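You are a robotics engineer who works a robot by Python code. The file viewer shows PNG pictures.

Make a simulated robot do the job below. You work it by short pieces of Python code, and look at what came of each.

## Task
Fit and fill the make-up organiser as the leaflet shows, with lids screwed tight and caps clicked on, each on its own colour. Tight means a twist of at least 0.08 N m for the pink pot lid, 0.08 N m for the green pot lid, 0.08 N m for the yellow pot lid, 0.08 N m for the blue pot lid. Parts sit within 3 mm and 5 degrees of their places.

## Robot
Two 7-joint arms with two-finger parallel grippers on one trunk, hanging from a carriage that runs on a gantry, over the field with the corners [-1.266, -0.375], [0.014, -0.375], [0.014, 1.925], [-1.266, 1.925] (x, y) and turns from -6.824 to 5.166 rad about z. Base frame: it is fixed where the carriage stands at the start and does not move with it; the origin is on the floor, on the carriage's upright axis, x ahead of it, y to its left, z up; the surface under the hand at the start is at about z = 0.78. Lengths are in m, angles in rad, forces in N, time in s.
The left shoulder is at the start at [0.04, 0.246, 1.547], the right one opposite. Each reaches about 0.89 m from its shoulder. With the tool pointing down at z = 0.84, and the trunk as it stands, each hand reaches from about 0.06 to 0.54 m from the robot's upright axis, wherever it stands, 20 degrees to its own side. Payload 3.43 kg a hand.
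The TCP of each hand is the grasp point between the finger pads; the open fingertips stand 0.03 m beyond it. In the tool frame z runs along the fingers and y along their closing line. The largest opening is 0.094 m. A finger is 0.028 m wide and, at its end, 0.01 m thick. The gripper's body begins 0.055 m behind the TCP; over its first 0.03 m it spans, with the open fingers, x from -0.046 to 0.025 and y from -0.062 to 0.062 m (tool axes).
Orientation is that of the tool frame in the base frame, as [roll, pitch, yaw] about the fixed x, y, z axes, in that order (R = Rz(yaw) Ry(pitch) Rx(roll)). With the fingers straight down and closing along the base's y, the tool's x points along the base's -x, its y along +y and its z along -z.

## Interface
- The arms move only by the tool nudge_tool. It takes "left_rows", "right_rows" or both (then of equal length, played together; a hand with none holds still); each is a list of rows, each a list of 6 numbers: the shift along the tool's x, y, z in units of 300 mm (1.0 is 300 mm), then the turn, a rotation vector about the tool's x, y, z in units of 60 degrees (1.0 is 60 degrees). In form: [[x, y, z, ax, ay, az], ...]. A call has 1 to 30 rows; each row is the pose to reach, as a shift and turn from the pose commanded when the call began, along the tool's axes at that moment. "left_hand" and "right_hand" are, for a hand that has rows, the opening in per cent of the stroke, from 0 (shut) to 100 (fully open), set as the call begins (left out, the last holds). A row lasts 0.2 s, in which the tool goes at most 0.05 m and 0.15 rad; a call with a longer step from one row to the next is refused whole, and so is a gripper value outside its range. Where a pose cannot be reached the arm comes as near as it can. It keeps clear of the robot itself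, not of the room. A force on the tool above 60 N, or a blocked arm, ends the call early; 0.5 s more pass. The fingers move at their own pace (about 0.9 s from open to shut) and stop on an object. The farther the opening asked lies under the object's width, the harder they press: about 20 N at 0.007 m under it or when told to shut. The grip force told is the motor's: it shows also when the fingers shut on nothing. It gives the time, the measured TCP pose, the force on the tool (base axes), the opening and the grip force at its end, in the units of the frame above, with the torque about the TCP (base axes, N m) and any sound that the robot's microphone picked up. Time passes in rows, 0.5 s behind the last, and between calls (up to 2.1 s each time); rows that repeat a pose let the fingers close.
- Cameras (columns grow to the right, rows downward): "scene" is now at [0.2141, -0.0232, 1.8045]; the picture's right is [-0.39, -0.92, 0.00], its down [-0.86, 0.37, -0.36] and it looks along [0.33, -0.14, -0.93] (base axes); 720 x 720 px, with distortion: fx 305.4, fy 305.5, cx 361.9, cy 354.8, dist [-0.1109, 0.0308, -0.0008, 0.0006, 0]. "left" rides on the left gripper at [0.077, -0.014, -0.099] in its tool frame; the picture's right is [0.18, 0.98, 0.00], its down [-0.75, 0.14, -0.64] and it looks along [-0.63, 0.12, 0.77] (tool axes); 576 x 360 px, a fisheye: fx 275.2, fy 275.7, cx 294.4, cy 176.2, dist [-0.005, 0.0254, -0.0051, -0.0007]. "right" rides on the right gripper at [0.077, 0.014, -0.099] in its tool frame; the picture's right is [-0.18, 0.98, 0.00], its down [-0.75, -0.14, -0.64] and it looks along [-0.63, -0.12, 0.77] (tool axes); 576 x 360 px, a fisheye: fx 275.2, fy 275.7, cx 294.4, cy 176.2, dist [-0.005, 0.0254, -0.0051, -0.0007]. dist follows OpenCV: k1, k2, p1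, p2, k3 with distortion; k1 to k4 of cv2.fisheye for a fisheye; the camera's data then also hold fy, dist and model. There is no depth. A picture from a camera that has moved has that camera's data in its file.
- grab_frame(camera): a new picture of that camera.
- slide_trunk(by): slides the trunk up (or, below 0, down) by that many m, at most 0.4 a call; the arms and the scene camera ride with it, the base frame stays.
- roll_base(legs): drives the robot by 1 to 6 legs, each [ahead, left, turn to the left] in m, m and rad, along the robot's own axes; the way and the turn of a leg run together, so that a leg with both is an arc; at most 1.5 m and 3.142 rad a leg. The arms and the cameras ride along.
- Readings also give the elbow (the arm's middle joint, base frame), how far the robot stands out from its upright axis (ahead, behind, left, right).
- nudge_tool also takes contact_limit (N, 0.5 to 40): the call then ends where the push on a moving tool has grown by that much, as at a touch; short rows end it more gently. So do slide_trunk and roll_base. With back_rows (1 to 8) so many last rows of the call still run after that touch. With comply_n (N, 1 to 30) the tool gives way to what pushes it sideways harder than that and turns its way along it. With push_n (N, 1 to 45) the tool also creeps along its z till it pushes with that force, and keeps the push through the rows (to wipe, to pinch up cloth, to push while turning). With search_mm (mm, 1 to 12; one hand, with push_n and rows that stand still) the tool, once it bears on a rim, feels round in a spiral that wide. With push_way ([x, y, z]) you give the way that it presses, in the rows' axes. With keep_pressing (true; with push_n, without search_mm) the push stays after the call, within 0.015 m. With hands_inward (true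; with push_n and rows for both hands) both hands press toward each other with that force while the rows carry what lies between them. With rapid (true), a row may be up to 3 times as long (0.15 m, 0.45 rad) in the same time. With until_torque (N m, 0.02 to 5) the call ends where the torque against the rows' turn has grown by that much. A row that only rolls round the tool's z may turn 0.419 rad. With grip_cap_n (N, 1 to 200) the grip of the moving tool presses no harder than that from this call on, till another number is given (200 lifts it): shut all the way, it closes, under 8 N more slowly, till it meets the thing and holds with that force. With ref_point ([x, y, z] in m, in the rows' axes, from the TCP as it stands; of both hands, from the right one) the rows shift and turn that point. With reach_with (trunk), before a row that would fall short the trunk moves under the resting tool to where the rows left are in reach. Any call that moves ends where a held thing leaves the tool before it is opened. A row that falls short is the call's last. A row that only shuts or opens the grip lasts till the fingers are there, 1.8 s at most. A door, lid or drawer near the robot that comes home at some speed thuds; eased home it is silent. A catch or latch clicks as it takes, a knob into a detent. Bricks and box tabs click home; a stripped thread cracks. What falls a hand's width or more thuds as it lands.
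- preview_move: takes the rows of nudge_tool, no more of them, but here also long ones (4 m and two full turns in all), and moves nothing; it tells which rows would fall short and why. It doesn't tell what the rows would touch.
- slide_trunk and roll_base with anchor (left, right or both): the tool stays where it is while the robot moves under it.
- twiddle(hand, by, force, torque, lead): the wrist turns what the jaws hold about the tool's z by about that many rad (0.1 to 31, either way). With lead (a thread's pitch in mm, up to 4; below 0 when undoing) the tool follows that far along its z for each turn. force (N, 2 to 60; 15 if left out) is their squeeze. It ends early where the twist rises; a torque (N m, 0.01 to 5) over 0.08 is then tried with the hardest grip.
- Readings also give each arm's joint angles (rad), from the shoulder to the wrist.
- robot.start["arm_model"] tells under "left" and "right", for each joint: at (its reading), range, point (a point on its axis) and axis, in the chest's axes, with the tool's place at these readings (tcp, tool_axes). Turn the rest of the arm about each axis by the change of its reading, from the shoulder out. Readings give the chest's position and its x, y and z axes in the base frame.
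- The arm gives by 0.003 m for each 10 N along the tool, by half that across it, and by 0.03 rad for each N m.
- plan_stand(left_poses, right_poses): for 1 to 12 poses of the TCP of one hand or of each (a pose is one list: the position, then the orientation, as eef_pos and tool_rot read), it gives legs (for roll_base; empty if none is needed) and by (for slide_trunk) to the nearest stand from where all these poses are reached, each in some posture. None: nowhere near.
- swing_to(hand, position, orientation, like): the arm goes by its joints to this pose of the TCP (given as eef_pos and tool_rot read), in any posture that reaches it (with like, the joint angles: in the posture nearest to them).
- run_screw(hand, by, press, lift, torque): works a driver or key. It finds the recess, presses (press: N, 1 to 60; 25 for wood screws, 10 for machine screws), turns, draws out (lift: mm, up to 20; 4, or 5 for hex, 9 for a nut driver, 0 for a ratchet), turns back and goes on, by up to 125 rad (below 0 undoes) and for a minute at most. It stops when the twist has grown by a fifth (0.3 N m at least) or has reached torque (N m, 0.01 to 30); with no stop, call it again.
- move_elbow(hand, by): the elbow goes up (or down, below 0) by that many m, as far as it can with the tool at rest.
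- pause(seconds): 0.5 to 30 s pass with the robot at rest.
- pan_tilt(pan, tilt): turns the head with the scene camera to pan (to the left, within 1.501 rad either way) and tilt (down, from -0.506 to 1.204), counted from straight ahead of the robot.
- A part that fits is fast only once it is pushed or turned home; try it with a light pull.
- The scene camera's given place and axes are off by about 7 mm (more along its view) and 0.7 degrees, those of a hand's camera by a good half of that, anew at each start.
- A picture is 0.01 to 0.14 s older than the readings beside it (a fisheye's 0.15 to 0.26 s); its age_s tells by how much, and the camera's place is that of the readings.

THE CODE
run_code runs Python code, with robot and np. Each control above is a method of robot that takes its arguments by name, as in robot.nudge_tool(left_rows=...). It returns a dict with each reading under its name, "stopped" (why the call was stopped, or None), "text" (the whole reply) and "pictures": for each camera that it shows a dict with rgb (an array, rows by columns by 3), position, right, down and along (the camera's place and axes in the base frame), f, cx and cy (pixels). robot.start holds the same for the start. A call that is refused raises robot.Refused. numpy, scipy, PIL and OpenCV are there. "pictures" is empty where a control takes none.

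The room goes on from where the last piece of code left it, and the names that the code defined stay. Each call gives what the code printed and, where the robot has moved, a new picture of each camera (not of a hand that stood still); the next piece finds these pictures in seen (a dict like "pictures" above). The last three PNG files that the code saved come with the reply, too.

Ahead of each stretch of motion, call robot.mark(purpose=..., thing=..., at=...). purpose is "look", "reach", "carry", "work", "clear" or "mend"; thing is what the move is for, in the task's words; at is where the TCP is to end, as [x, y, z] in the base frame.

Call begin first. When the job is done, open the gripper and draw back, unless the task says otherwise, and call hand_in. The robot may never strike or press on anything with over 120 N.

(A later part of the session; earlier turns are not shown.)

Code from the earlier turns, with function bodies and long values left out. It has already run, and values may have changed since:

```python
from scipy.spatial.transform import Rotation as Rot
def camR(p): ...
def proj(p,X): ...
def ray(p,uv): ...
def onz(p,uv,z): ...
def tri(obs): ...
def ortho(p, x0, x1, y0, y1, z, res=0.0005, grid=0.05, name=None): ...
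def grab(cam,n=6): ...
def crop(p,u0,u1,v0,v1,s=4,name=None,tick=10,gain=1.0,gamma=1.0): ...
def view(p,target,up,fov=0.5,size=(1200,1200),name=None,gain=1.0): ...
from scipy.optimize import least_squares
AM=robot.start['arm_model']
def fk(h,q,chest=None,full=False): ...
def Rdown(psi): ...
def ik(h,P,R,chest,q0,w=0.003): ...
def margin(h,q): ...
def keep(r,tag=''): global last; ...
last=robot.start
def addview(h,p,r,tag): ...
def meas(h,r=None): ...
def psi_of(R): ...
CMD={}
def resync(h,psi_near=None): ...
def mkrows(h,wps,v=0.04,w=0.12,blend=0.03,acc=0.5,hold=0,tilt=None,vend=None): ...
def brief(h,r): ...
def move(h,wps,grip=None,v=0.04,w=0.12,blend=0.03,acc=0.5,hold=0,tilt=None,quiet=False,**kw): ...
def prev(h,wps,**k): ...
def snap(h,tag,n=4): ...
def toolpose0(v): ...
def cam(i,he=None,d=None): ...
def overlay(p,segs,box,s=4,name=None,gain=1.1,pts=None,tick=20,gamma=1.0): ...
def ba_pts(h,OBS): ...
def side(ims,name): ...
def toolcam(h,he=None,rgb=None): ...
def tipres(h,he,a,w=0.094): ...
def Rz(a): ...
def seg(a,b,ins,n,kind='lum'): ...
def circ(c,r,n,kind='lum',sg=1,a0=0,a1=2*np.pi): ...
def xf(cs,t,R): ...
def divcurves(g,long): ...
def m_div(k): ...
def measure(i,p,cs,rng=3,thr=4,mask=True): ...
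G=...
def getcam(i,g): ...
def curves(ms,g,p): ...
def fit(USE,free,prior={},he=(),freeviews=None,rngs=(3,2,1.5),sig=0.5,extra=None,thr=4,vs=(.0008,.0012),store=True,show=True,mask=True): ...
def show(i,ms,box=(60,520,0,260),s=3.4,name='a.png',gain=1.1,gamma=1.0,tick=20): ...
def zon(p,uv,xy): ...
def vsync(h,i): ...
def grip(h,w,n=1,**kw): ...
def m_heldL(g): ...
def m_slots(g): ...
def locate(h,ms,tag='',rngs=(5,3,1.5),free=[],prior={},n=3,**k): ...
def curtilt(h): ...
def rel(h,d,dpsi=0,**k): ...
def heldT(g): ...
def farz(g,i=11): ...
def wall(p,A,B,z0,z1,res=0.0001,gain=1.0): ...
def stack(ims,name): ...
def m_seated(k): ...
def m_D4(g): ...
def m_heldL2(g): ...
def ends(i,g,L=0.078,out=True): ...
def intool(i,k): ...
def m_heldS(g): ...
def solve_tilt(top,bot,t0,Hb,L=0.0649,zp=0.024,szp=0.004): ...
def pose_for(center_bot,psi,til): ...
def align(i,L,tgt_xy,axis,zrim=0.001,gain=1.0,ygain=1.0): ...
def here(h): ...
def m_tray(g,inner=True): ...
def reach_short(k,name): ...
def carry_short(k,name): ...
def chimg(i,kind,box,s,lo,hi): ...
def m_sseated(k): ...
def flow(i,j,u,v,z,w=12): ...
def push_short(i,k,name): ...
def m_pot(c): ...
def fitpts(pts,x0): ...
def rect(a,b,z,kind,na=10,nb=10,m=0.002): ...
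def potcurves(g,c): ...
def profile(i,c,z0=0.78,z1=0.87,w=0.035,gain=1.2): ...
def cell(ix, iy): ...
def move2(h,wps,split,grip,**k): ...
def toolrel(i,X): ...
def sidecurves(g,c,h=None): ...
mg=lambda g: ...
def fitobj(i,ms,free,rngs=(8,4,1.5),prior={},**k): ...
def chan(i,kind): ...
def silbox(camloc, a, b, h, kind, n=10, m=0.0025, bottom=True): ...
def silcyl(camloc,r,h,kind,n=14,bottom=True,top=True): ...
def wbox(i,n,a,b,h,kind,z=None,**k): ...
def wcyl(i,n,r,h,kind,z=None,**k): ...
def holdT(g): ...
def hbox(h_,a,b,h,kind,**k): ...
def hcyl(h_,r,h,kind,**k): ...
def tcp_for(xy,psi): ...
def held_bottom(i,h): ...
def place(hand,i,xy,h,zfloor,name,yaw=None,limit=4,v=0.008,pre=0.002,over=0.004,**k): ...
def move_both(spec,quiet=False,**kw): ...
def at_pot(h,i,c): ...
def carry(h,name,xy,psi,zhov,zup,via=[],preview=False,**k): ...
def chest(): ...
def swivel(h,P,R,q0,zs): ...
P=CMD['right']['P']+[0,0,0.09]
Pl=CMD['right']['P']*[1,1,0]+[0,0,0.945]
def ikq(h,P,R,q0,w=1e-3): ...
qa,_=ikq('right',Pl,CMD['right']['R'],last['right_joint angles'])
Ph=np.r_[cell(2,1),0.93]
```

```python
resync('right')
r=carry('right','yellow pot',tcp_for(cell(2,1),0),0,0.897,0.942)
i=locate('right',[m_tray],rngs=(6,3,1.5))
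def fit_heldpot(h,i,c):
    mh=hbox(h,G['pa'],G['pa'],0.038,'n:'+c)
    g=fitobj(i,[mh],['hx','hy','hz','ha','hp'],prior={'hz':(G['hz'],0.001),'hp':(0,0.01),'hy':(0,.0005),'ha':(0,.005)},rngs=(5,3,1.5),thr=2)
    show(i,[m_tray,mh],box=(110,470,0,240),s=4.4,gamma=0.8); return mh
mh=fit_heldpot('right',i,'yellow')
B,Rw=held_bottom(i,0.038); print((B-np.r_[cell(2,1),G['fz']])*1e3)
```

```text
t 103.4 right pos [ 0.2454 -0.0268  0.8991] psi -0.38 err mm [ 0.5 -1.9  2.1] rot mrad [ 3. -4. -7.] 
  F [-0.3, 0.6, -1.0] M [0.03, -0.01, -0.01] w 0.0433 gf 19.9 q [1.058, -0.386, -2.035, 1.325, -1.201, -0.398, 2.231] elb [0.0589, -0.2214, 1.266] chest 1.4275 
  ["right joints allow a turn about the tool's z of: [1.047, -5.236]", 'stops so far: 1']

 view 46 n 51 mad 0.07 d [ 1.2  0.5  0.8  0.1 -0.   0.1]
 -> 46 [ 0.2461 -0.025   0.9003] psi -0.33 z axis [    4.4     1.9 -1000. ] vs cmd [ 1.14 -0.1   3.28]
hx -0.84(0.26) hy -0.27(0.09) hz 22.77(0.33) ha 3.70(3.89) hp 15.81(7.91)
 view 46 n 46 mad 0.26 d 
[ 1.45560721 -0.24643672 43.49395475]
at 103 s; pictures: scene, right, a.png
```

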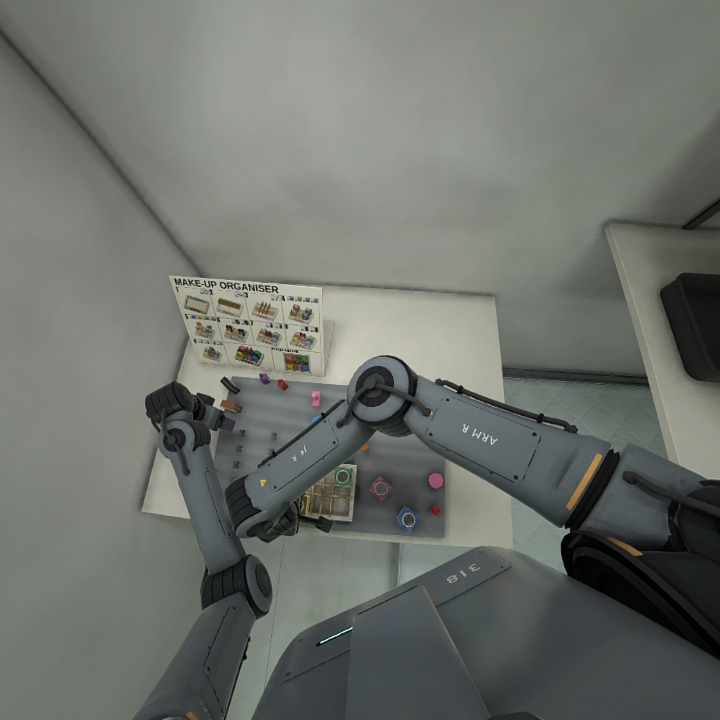

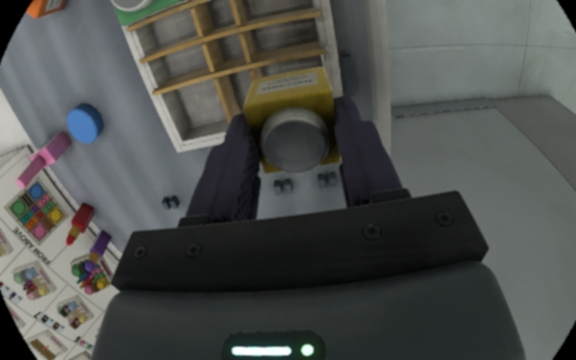

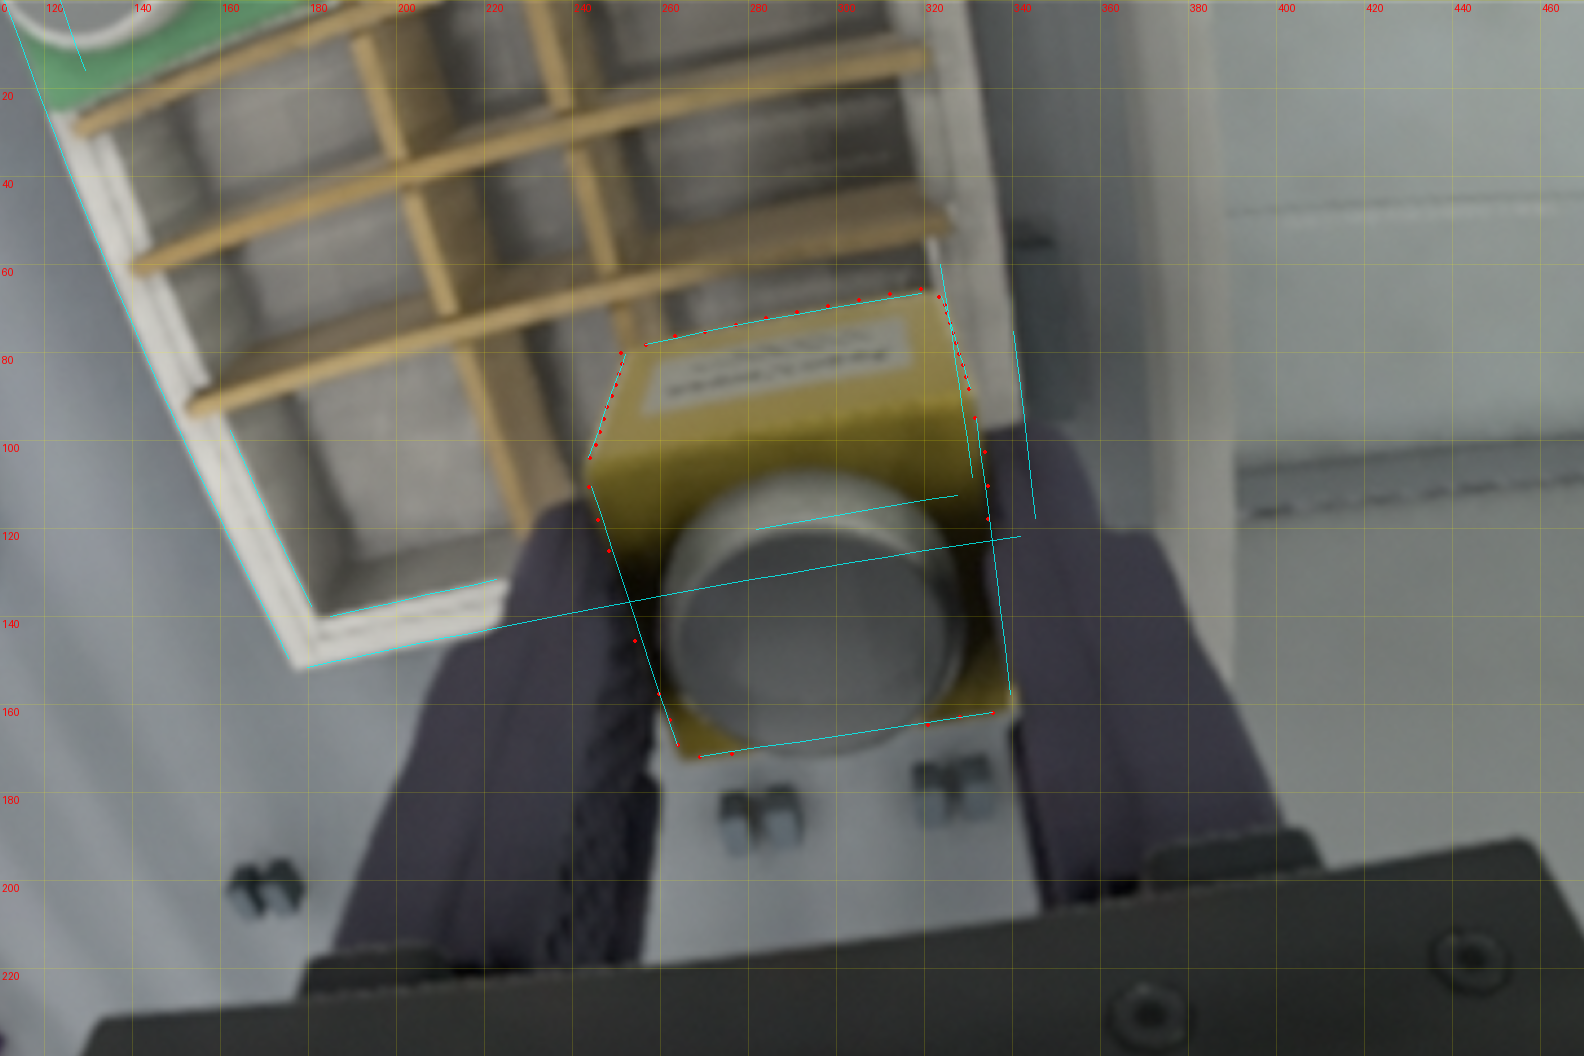

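```python
G['fz']=G['tz']-0.0222
c=CMD['right']; prev('right',[(*(c['P']+[-0.0015,0,-0.048]),c['psi'])],v=0.005)
r=place('right',46,cell(2,1),0.038,G['fz'],'yellow pot',yaw=0,pre=0.006,v=0.005)
i=locate('right',[m_tray]); B,Rw=held_bottom(i,0.038); print((B-np.r_[cell(2,1),G['fz']])*1e3)
show(i,[m_tray,mh],box=(110,470,0,240),s=4.4,gamma=0.8)
```

```text
12 every row is in reach
bottom [ 0.2466 -0.0252  0.8395] correct [ -1.5   0.2 -44.5] yaw 0.18 up axis [  11.   -2. 1000.]
t 106.5 right pos [ 0.2428 -0.0249  0.8535] psi 0.21 err mm [-0.7 -0.2  5. ] rot mrad [-1. -6.  0.] 
  F [-0.9, -0.2, 1.0] M [-0.03, 0.02, 0.0] w 0.0433 gf 19.9 q [0.873, -0.347, -1.962, 1.162, -1.178, -0.546, 2.004] elb [0.0346, -0.1979, 1.2218] chest 1.4271 
  ["right joints allow a turn about the tool's z of: [1.222, -5.061]", 'stops so far: 1', "stopped in row 13 (right hand): the force on the tool changed by as much as was asked; the commanded pose now lies on the row's line, as far along as the tool got"]

 view 47 n 47 mad 0.09 d [ 0.1  0.8  1.7  0.1  0.2 -0.1]
 -> 47 [ 0.244  -0.0238  0.8559] psi 0.23 z axis [ 4.6e+00 -2.0e-01 -1.0e+03] vs cmd [1.15 1.14 2.42]
[-0.6442808   0.87964116  0.12623303]
at 107 s; pictures: scene, right, a.png
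```

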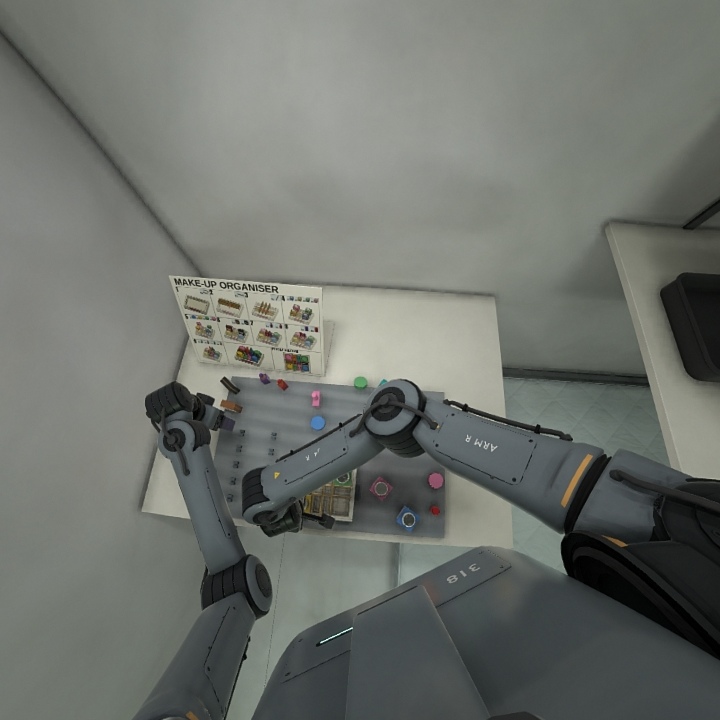

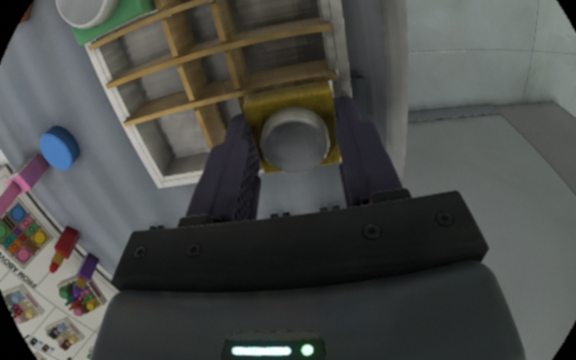

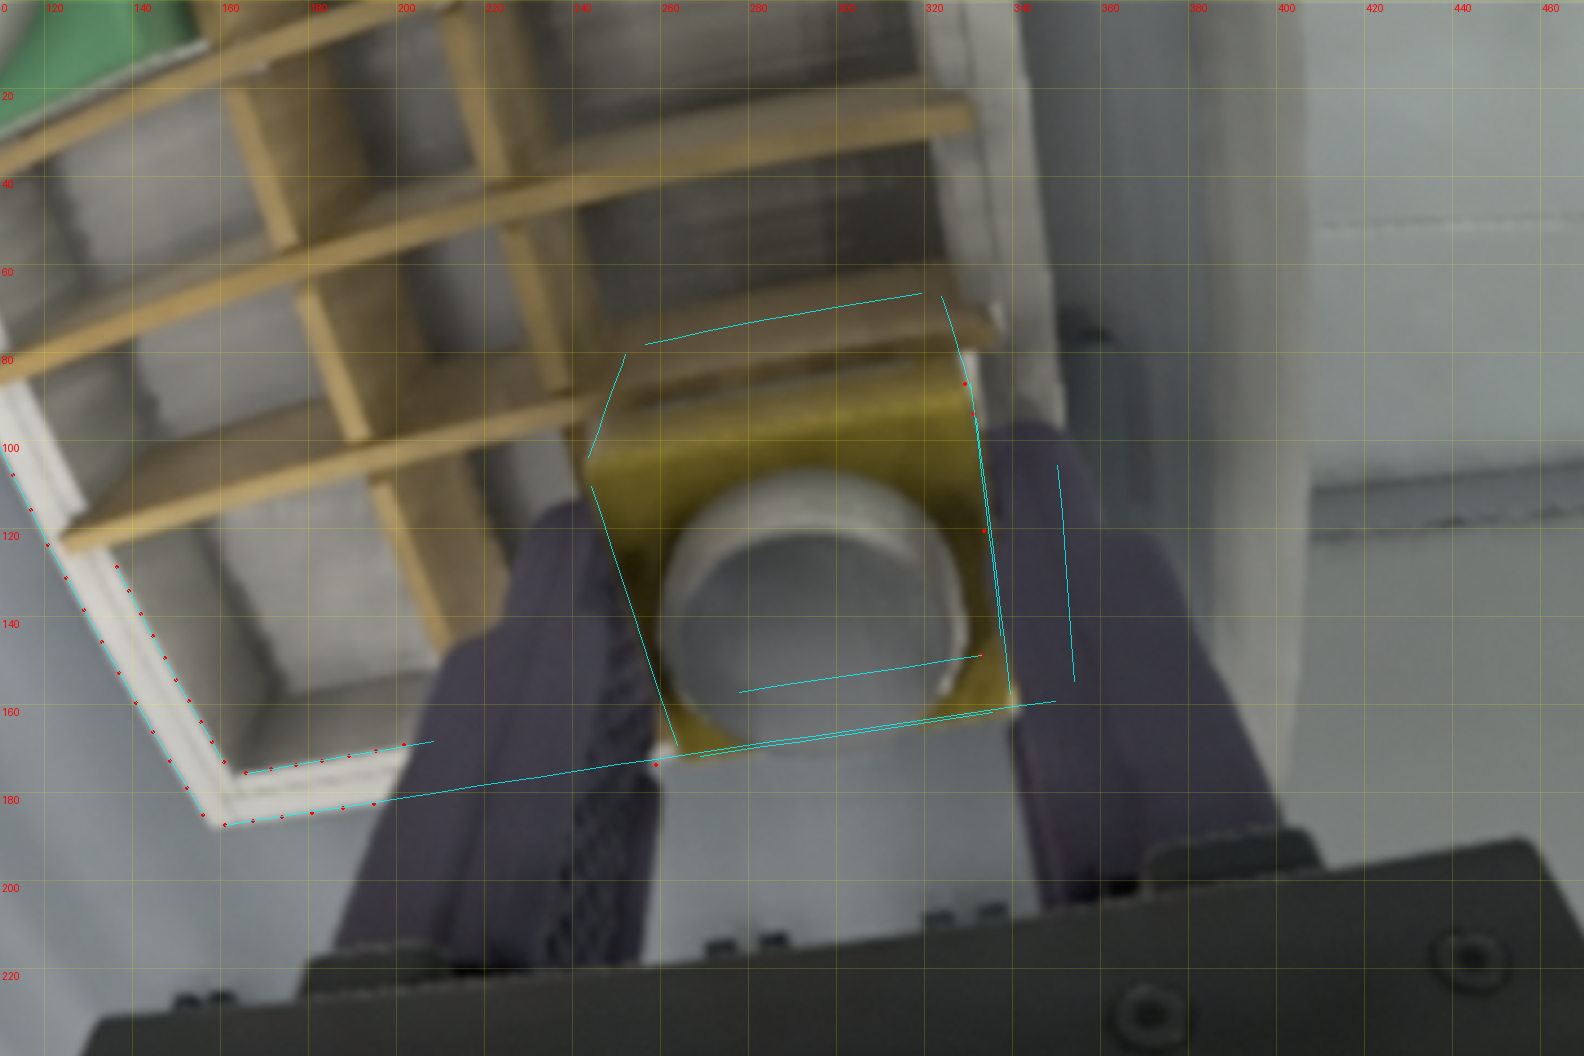

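```python
q=swivel('right',CMD['right']['P']+[0,0,0.03],CMD['right']['R'],last['right_joint angles'],np.arange(1.23,1.085,-0.015))
p=cam(21); print([np.round(onz(p,np.array(u),0.8262),4) for u in ((35,60),)])
G.update(pinkPz=0.8266,bluePx=-0.040,bluePy=-0.007,bluePa=np.radians(-33),bluePz=0.8262)
side([show(21,[wbox(21,'blueP','pa','pa','ph','n:blue')],box=(0,110,10,130),s=7,name=None,gain=1.2),show(29,[wbox(29,'blueP','pa','pa','ph','n:blue')],box=(0,110,10,130),s=7,name=None,gain=1.2)],'a.png')
```

```text
1.230 [ 0.92 -0.33 -1.92  1.26 -1.26 -0.55  2.09] [ 0.037 -0.21   1.23 ] 0.0000
1.215 [ 0.86 -0.31 -1.84  1.24 -1.3  -0.63  2.03] [ 0.026 -0.205  1.215] 0.0000
1.200 [ 0.79 -0.29 -1.76  1.23 -1.34 -0.72  1.97] [ 0.016 -0.199  1.2  ] 0.0000
1.185 [ 0.72 -0.27 -1.67  1.21 -1.38 -0.82  1.91] [ 0.005 -0.189  1.185] 0.0000
1.170 [ 0.64 -0.26 -1.56  1.2  -1.41 -0.93  1.84] [-0.007 -0.177  1.17 ] 0.0000
1.155 [ 0.55 -0.25 -1.44  1.19 -1.44 -1.06  1.76] [-0.018 -0.161  1.155] 0.0000
1.140 [ 0.45 -0.24 -1.31  1.18 -1.46 -1.2   1.65] [-0.031 -0.139  1.14 ] 0.0000
1.125 [ 0.32 -0.24 -1.15  1.2  -1.42 -1.37  1.48] [-0.047 -0.111  1.126] 0.0000
1.110 [ 0.19 -0.23 -1.03  1.27 -1.22 -1.52  1.17] [-0.071 -0.082  1.112] 0.0000
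1.095 [ 0.1  -0.17 -1.04  1.38 -0.77 -1.58  0.72] [-0.1   -0.064  1.101] 0.0000
[array([-5.000e-04,  1.800e-03,  8.262e-01])]
at 107 s; pictures: a.png
```

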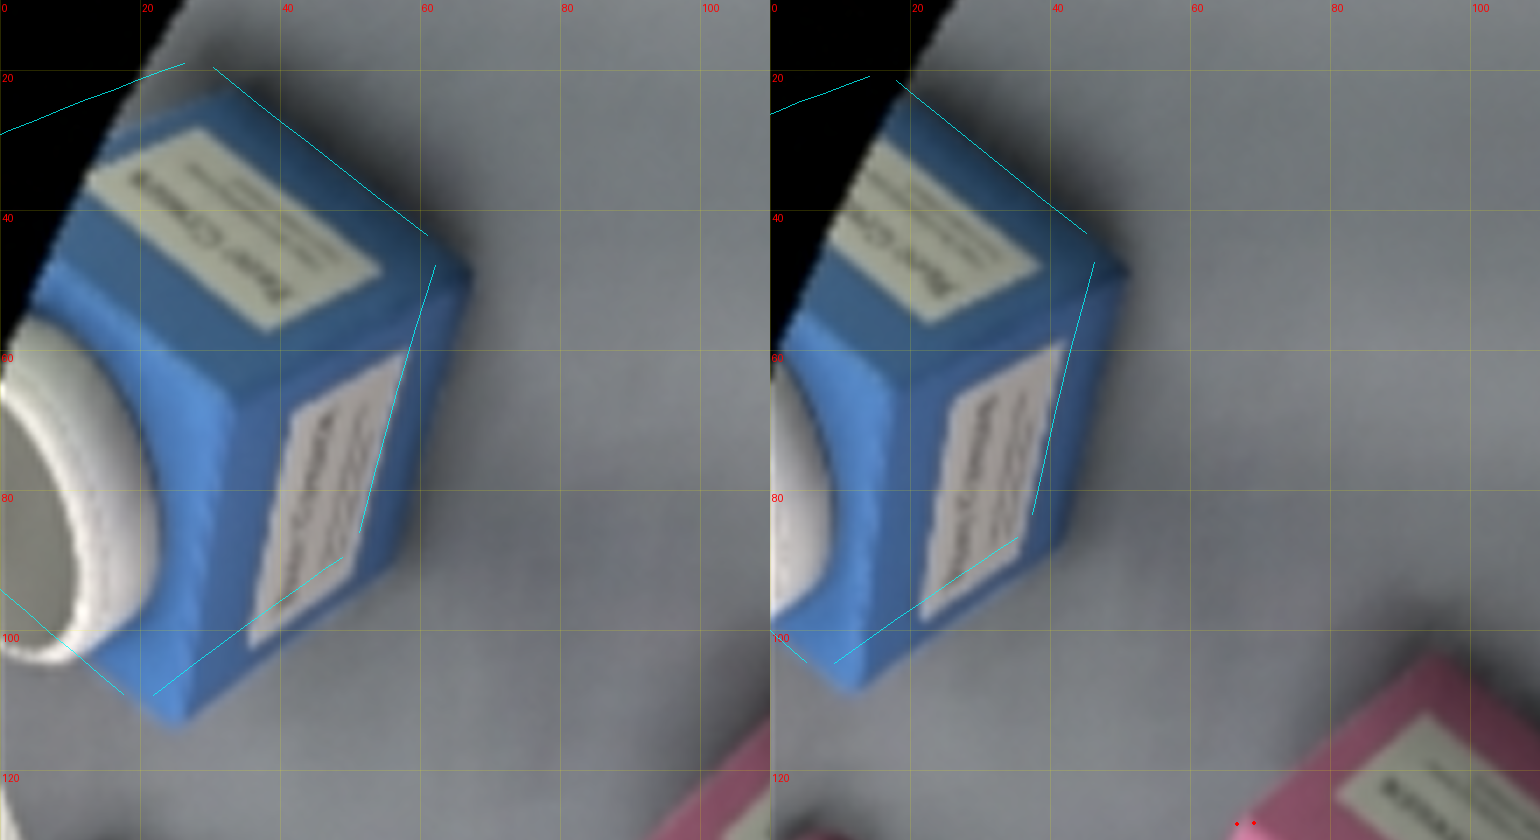

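```python
G.update(bluePx=-0.033,bluePy=-0.010)
U={k:[wbox(k,'blueP','pa','pa','ph','n:blue')] for k in (21,29,30,36)}
g=fit(U,['bluePx','bluePy','bluePa'],freeviews=[],rngs=(6,3,1.5),thr=2); print(np.degrees(G['bluePa']))
qa,_=ikq('right',CMD['right']['P']*[1,1,0]+[0,0,0.92],CMD['right']['R'],last['right_joint angles']); print(np.round(qa,2))
Ph=np.array([G['pinkPx'],G['pinkPy'],0.91]); psP=np.degrees(G['pinkPa'])
qb,e=ik('right',Ph,Rdown(psP),chest(),np.array([-0.2,0.1,-0.8,1.9,0.4,-1.6,0.3])); print(np.round(qb,2),e)
for q0 in (qb,[-0.2,0.3,-1.0,2.0,0.2,-1.6,0.5]):
  qb,e=ikq('right',Ph,Rdown(psP),q0); print(np.round(qb,2),e)
  for t_ in np.linspace(0,1,7):
    p,R,pts=fk('right',qa+(qb-qa)*t_,chest(),True); print('  ',np.round(p,3),'tilt %.0f psi %.0f'%(np.degrees(np.arccos(min(1,-R[2,2]))),psi_of(R)),np.round(pts[3],2))
q=swivel('right',CMD['right']['P']+[0,0,0.012],CMD['right']['R'],last['right_joint angles'],np.arange(1.21,1.06,-0.015))
```

```text
bluePx -35.08(0.10) bluePy -9.90(0.07) bluePa -567.59(5.57)
 view 21 n 37 mad 0.21 d 
 view 29 n 31 mad 0.12 d 
 view 30 n 26 mad 0.18 d 
 view 36 n 23 mad 0.13 d 
-32.52040440594573
[ 0.97 -0.33 -1.86  1.36 -1.36 -0.54  2.18]
[-0.17  0.43 -1.12  2.09  0.37 -1.63  0.34] 3.138718717722798e-05
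[-0.17  0.43 -1.12  2.09  0.37 -1.63  0.34] 1.9040101602683883e-08
   [ 0.243 -0.025  0.92 ] tilt 0 psi 0 [ 0.04 -0.22  1.24]
   [0.275 0.038 0.927] tilt 19 psi -0 [-0.01 -0.21  1.19]
   [0.296 0.048 0.947] tilt 30 psi -8 [-0.06 -0.2   1.15]
   [0.288 0.017 0.954] tilt 32 psi -18 [-0.12 -0.17  1.11]
   [ 0.239 -0.031  0.943] tilt 27 psi -26 [-0.19 -0.14  1.1 ]
   [ 0.151 -0.069  0.922] tilt 15 psi -32 [-0.25 -0.11  1.09]
   [ 0.041 -0.079  0.91 ] tilt 0 psi -36 [-0.32 -0.08  1.11]
[-0.22  0.41 -1.03  2.09  0.16 -1.63  0.46] 7.337009171098536e-07
   [ 0.243 -0.025  0.92 ] tilt 0 psi 0 [ 0.04 -0.22  1.24]
   [0.272 0.04  0.929] tilt 18 psi -0 [-0.01 -0.21  1.19]
   [0.291 0.053 0.949] tilt 29 psi -8 [-0.06 -0.19  1.14]
   [0.284 0.023 0.957] tilt 32 psi -18 [-0.12 -0.17  1.11]
   [ 0.237 -0.024  0.945] tilt 26 psi -26 [-0.19 -0.13  1.09]
   [ 0.151 -0.063  0.923] tilt 15 psi -32 [-0.26 -0.09  1.09]
   [ 0.041 -0.079  0.91 ] tilt 0 psi -36 [-0.32 -0.06  1.11]
1.210 [ 0.83 -0.32 -1.87  1.19 -1.24 -0.63  1.98] [ 0.025 -0.2    1.21 ] 0.0000
1.195 [ 0.77 -0.29 -1.78  1.18 -1.28 -0.72  1.91] [ 0.013 -0.193  1.195] 0.0000
1.180 [ 0.69 -0.27 -1.68  1.17 -1.31 -0.82  1.84] [ 0.002 -0.185  1.18 ] 0.0000
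1.165 [ 0.62 -0.25 -1.57  1.16 -1.33 -0.94  1.75] [-0.011 -0.173  1.165] 0.0000
1.150 [ 0.53 -0.24 -1.45  1.15 -1.34 -1.06  1.65] [-0.024 -0.157  1.15 ] 0.0000
1.135 [ 0.42 -0.22 -1.32  1.16 -1.32 -1.21  1.52] [-0.039 -0.137  1.135] 0.0000
1.120 [ 0.31 -0.21 -1.18  1.19 -1.24 -1.36  1.31] [-0.058 -0.112  1.121] 0.0000
1.105 [ 0.18 -0.18 -1.09  1.28 -0.97 -1.48  0.97] [-0.083 -0.086  1.107] 0.0000
1.090 [ 0.1  -0.14 -1.1   1.37 -0.51 -1.53  0.52] [-0.108 -0.066  1.099] 0.0000
1.075 [ 0.07 -0.13 -1.15  1.4  -0.16 -1.54  0.22] [-0.116 -0.058  1.097] 0.0001
at 107 s; pictures: none, as the robot has not moved
```

```python
vsync('right',47)
robot.mark(purpose='clear',thing='yellow pot',at=list(CMD['right']['P']+[0,0,0.012]))
r=grip('right',0.066)
r=rel('right',[0,0,0.012],v=0.02,quiet=True)
r=keep(robot.move_elbow(hand='right',by=-0.13),'elbow'); brief('right',r)
c=CMD['right']['P']; tgt=[G['pinkPx'],G['pinkPy'],0.8262+0.0215]
wps=[(c[0],c[1],0.905,0),(tgt[0],tgt[1],0.90,psP),(*tgt,psP)]
prev('right',wps,v=0.035,blend=0.018)
```

```text
vsync [1.2 1.1 2.4] [0.4 1.4 0.4]
t 107.3 right pos [ 0.2428 -0.025   0.8534] psi 0.21 err mm [-1.2 -1.2 -2.5] rot mrad [-0. -1. -0.] 
  F [0.3, -0.4, 1.3] M [0.02, -0.06, -0.01] w 0.0661 gf 0.1 q [0.873, -0.347, -1.962, 1.161, -1.178, -0.546, 2.004] elb [0.0353, -0.1968, 1.2191] chest 1.4271 
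  ["right joints allow a turn about the tool's z of: [1.222, -5.061]", 'stops so far: 1']
t 109.5 right pos [ 0.2439 -0.0248  0.8661] psi 0.21 err mm [-0.1 -1.  -1.8] rot mrad [-0. -0. -0.] 
  F [-0.4, 0.4, 0.1] M [0.0, 0.01, -0.04] w 0.0661 gf 0.1 q [0.616, -0.253, -1.567, 1.15, -1.337, -0.937, 1.756] elb [-0.0083, -0.1725, 1.1685] chest 1.4272 
  ['right hand out of reach, approached as far as the arm can: row 1', 'stops so far: 1']
11 every row is in reach
at 109 s; pictures: scene, right
```

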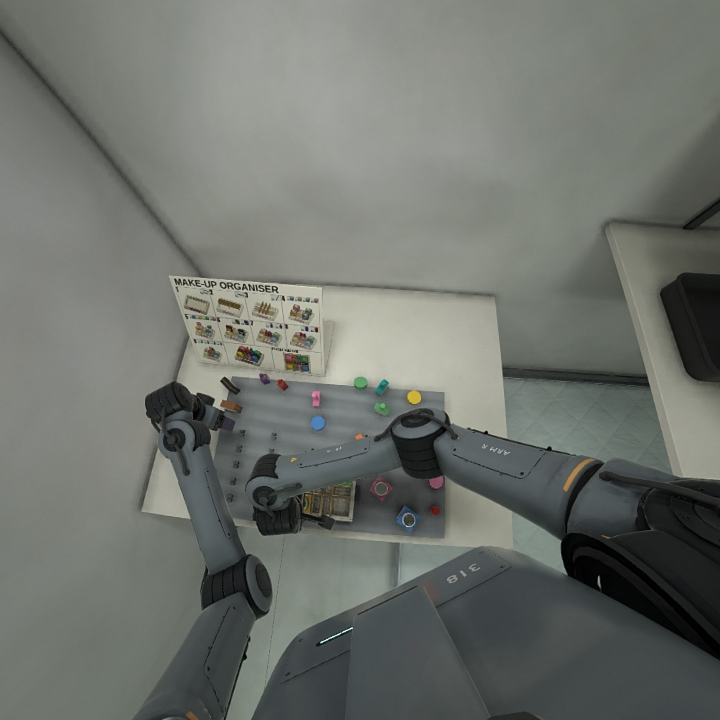

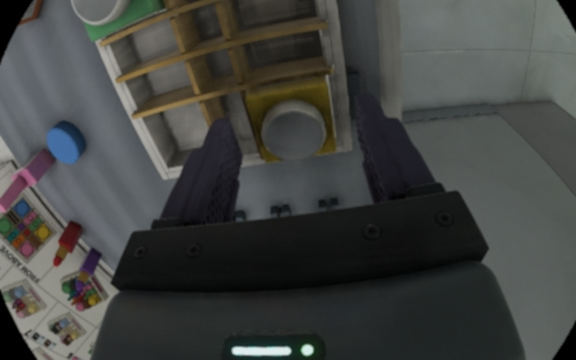

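```python
def simswing(qa,qb,n=7):
    for t_ in np.linspace(0,1,n):
        p,R,pts=fk('right',qa+(qb-qa)*t_,chest(),True); print('  ',np.round(p,3),'tilt %.0f psi %.0f'%(np.degrees(np.arccos(min(1,-R[2,2]))),psi_of(R)),'elb',np.round(pts[3],2),'wr',np.round(pts[5],2))
def minq5(P,R):
    q=np.array(last['right_joint angles']); m=0
    for z in np.arange(1.19,1.11,-0.01):
        def f(x):
            p,r,pts=fk('right',x,chest(),True); return np.r_[p-P,0.2*Rot.from_matrix(r@R.T).as_rotvec(),0.1*(pts[3][2]-z),1e-3*(x-q)]
        q=least_squares(f,q).x; m=min(m,q[4])
    return round(m,2)
P=CMD['right']['P']
for d,tl in (([0,0,0],[0,0,0]),([0,0,.03],[0,0,0]),([0,0,.03],[0.1,0,0]),([0,0,.03],[-0.1,0,0]),([0,0,.03],[0,.1,0]),([0,0,.03],[0,-.1,0]),([0,-.08,.03],[0,0,0]),([0,-.16,.03],[0,0,0])):
    print(d,tl,minq5(P+d,Rot.from_rotvec(tl).as_matrix()@Rdown(0)))
```

```text
[0, 0, 0] [0, 0, 0] -1.36
[0, 0, 0.03] [0, 0, 0] -1.58
[0, 0, 0.03] [0.1, 0, 0] -1.58
[0, 0, 0.03] [-0.1, 0, 0] -1.61
[0, 0, 0.03] [0, 0.1, 0] -1.74
[0, 0, 0.03] [0, -0.1, 0] -1.41
[0, -0.08, 0.03] [0, 0, 0] -1.58
[0, -0.16, 0.03] [0, 0, 0] -1.51
at 109 s; pictures: none, as the robot has not moved
```

```python
r=keep(robot.move_elbow(hand='right',by=-0.07),'elbow'); brief('right',r)
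```

```text
t 109.9 right pos [ 0.2439 -0.0244  0.8662] psi 0.21 err mm [-0.1 -0.6 -1.7] rot mrad [-0. -1. -0.] 
  F [0.3, 0.8, 0.6] M [0.02, -0.01, 0.0] w 0.0661 gf 0.0 q [0.616, -0.255, -1.567, 1.152, -1.337, -0.937, 1.758] elb [-0.0083, -0.1725, 1.1685] chest 1.4272 
  ['right hand out of reach, approached as far as the arm can: row 1', 'stops so far: 1']
at 110 s; pictures: scene
```

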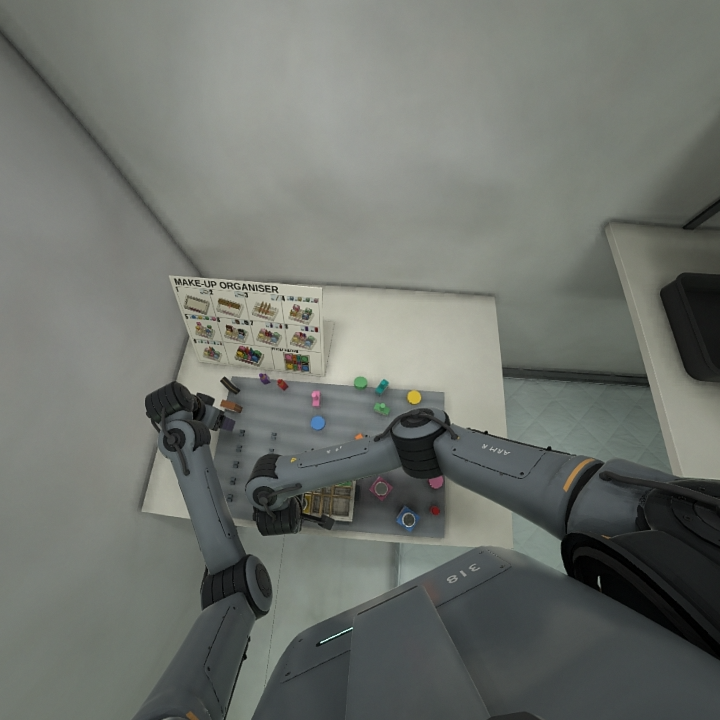

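```python
def prevlong(h,wps):
    c=CMD[h]; rows=[]
    for q in wps:
        rows.append(list(c['R'].T@(np.array(q[:3])-c['P'])/0.3)+[0,0,-(q[3]-c['psi'])/60])
    print(robot.preview_move(**{h+'_rows':[[float(x) for x in r] for r in rows]})['text'])
c=CMD['right']['P']; pk=(G['pinkPx'],G['pinkPy']); bl=(G['bluePx'],G['bluePy']); c1=tuple(cell(2,-1)); c2=tuple(cell(-2,1))
for psB in (-32.5,57.5):
  prevlong('right',[(c[0],c[1],0.9,0),(*pk,0.9,psP),(*pk,0.847,psP),(*pk,0.92,psP),(*c1,0.92,0),(*c1,0.856,0),(*c1,0.9,0),(*bl,0.9,psB),(*bl,0.847,psB),(*bl,0.915,psB),(*c2,0.915,0),(*c2,0.856,0),(*c2,0.9,0)])
q=np.array(last['right_joint angles'])
for P,ps in (((*pk,0.85),psP),((*pk,0.92),psP),((*bl,0.85),-32),((*bl,0.915),-32),((-0.11,-0.105,0.82),0),((-0.107,-0.03,0.85),0)):
    q,e=ik('right',np.array(P),Rdown(ps),chest(),q); print(np.round(P,2),np.round(q,2),round(e,4),np.round(fk('right',q,chest(),True)[2][3],2))
```

```text
right hand would fall short: row 10 (row 10: joint 5, 7 at its end (1 is at the shoulder); short by 0.017 m and 0.0 rad; another posture of the arm reaches the last pose; with reach_with the robot looks for a place from which the rows are in reach)
every row is in reach
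[ 0.04 -0.08  0.85] [ 0.63  0.34 -1.73  1.81 -1.26 -0.97  2.49] 0.0002 [-0.18 -0.27  1.16]
[ 0.04 -0.08  0.92] [ 1.04  0.18 -2.04  2.04 -1.31 -0.72  3.  ] 0.0003 [-0.1  -0.33  1.24]
[-0.04 -0.01  0.85] [-0.04  0.63 -1.35  2.02 -0.47 -1.37  1.31] 0.0 [-0.35 -0.14  1.14]
[-0.04 -0.01  0.92] [-0.19  0.66 -1.26  2.23 -0.18 -1.55  0.97] 0.0 [-0.38 -0.1   1.14]
[-0.11 -0.1   0.82] [-0.    0.87 -1.23  1.99 -0.56 -1.08  0.76] 0.0 [-0.41 -0.18  1.19]
[-0.11 -0.03  0.85] [-0.1   0.86 -1.4   2.11 -0.08 -1.25  0.44] 0.0 [-0.42 -0.15  1.18]
at 110 s; pictures: scene
```

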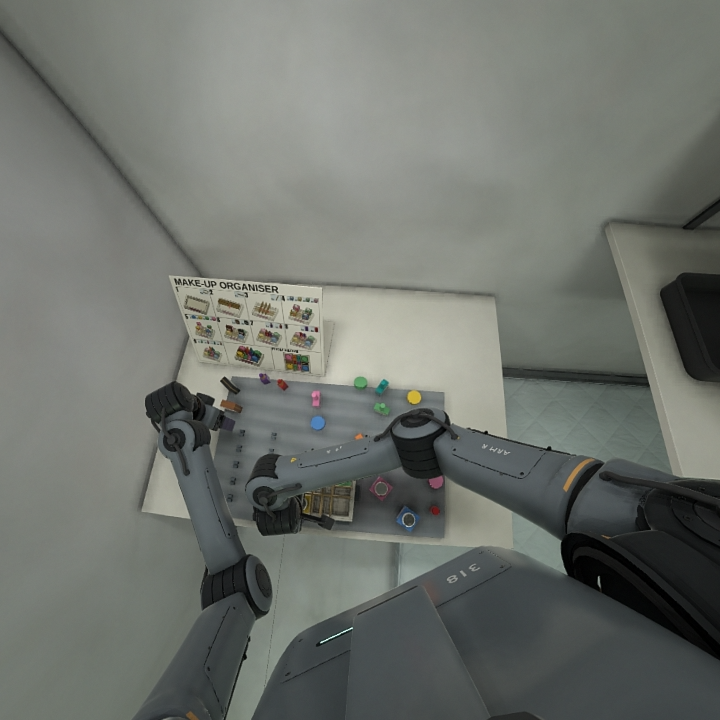

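```python
tgt=[G['pinkPx'],G['pinkPy'],0.8262+0.0215]
robot.mark(purpose='reach',thing='pink pot',at=tgt)
r=move('right',[(c[0],c[1],0.90,0),(tgt[0],tgt[1],0.895,psP),(*tgt,psP)],v=0.035,blend=0.016,acc=0.4)
i=snap('right','at pink'); t,da=at_pot('right',i,'pink')
```

```text
t 112.6 right pos [ 0.0401 -0.0798  0.8453] psi -36.47 err mm [-0.5 -0.3 -2.4] rot mrad [-2. -1. -3.] 
  F [0.1, -0.3, 0.4] M [0.0, 0.01, 0.03] w 0.0661 gf 0.1 q [0.822, 0.271, -1.974, 1.824, -1.141, -0.848, 2.628] elb [-0.1429, -0.3008, 1.1912] chest 1.4251 
  ["right joints allow a turn about the tool's z of: [4.014, -5.934]", 'stops so far: 1']
pinkPx 40.94(0.10) pinkPy -79.55(0.11) pinkPa -634.67(3.95) pinkPz 824.18(0.28)
 view 48 n 55 mad 0.19 d 
in tool [-0.5  0.3 21.7] yaw 0.0
at 113 s; pictures: scene, right, a.png
```

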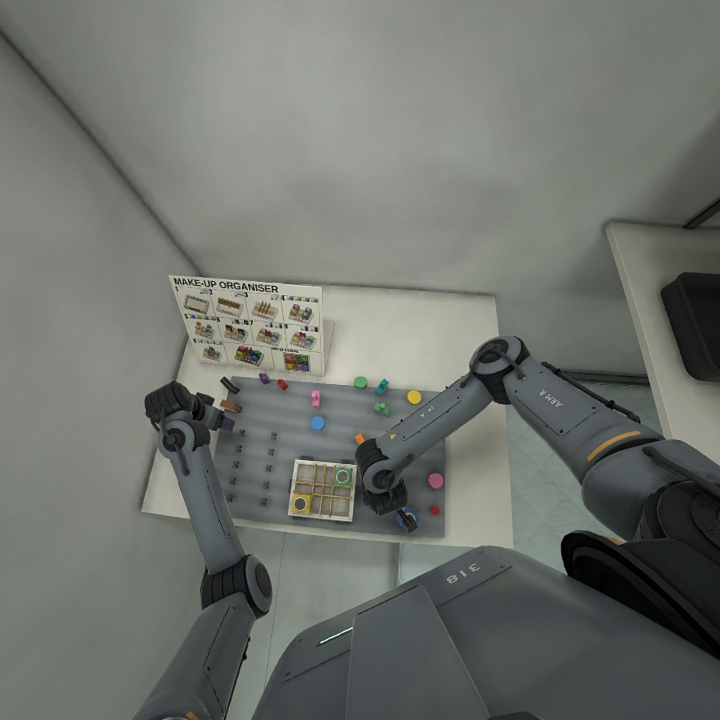

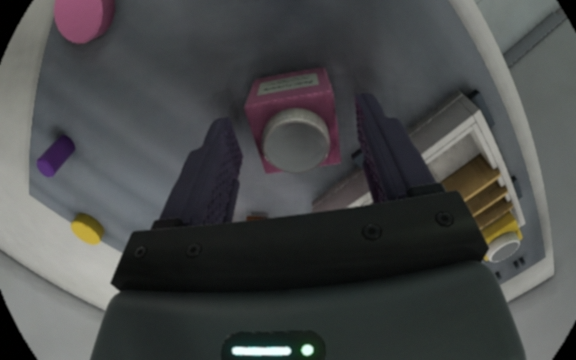

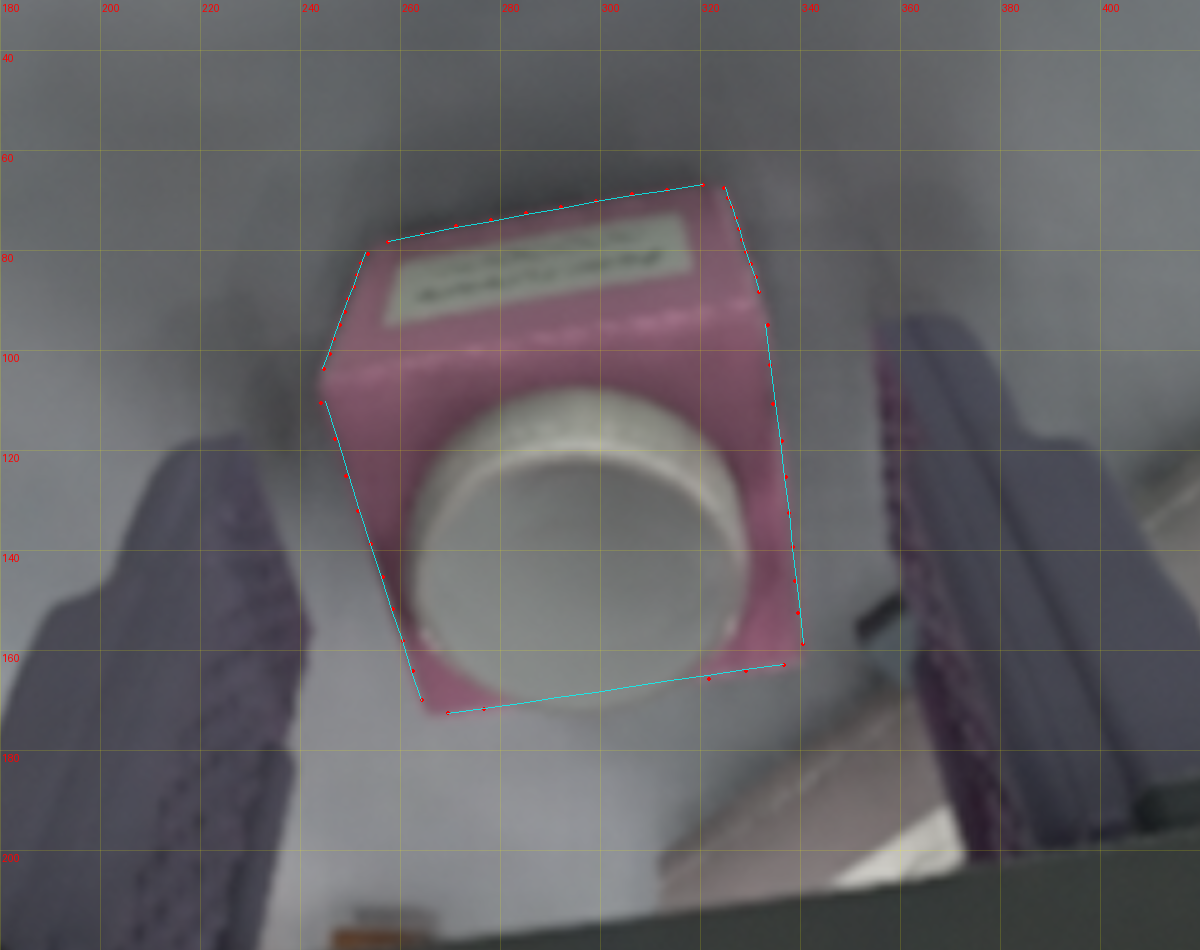

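```python
r=grip('right',0.0)
G.update(hx=t[0],hy=0,hz=t[2],ha=0,hp=0,hr=0); resync('right')
carry('right','pink pot',tcp_for(cell(2,-1),0),0,0.894,0.922,preview=True,blend=[0.015,0.012])
r=carry('right','pink pot',tcp_for(cell(2,-1),0),0,0.894,0.922,blend=[0.015,0.012])
i=locate('right',[m_tray],rngs=(6,3,1.5))
mh=fit_heldpot('right',i,'pink')
B,Rw=held_bottom(i,0.038); print((B-np.r_[cell(2,-1),G['fz']])*1e3)
```

```text
t 113.7 right pos [ 0.0404 -0.0797  0.8454] psi -36.47 err mm [-0.2 -0.2 -2.3] rot mrad [-2. -1. -3.] 
  F [0.2, 0.8, 0.9] M [-0.05, 0.01, 0.01] w 0.0433 gf 19.7 q [0.822, 0.271, -1.972, 1.824, -1.141, -0.848, 2.628] elb [-0.1429, -0.3008, 1.1912] chest 1.4251 
  ["right joints allow a turn about the tool's z of: [4.014, -5.934]", 'stops so far: 1']
11 every row is in reach
t 116.2 right pos [ 0.244  -0.1019  0.895 ] psi 0.15 err mm [-0.7 -0.6  1. ] rot mrad [-1. -1.  3.] 
  F [-0.3, -0.2, -0.9] M [-0.02, 0.0, 0.01] w 0.0433 gf 19.5 q [1.114, -0.258, -2.0, 1.314, -1.164, -0.351, 2.07] elb [0.0338, -0.2598, 1.2748] chest 1.4272 
  ["right joints allow a turn about the tool's z of: [1.222, -5.236]", 'stops so far: 1']

 view 49 n 31 mad 0.11 d [ 3.5 -2.3 -0.2 -0.4 -0.3  0.3]
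 -> 49 [ 0.2484 -0.1034  0.8955] psi 0.16 z axis [ 8.e-01 -6.e-01 -1.e+03] vs cmd [ 3.64 -2.1   1.49]
hx -1.13(0.29) hy -0.33(0.13) hz 21.63(0.39) ha 5.03(3.85) hp 11.30(8.11)
 view 49 n 37 mad 0.41 d 
[ 3.90128182 -2.4577901  40.83855732]
at 116 s; pictures: scene, right, a.png
```

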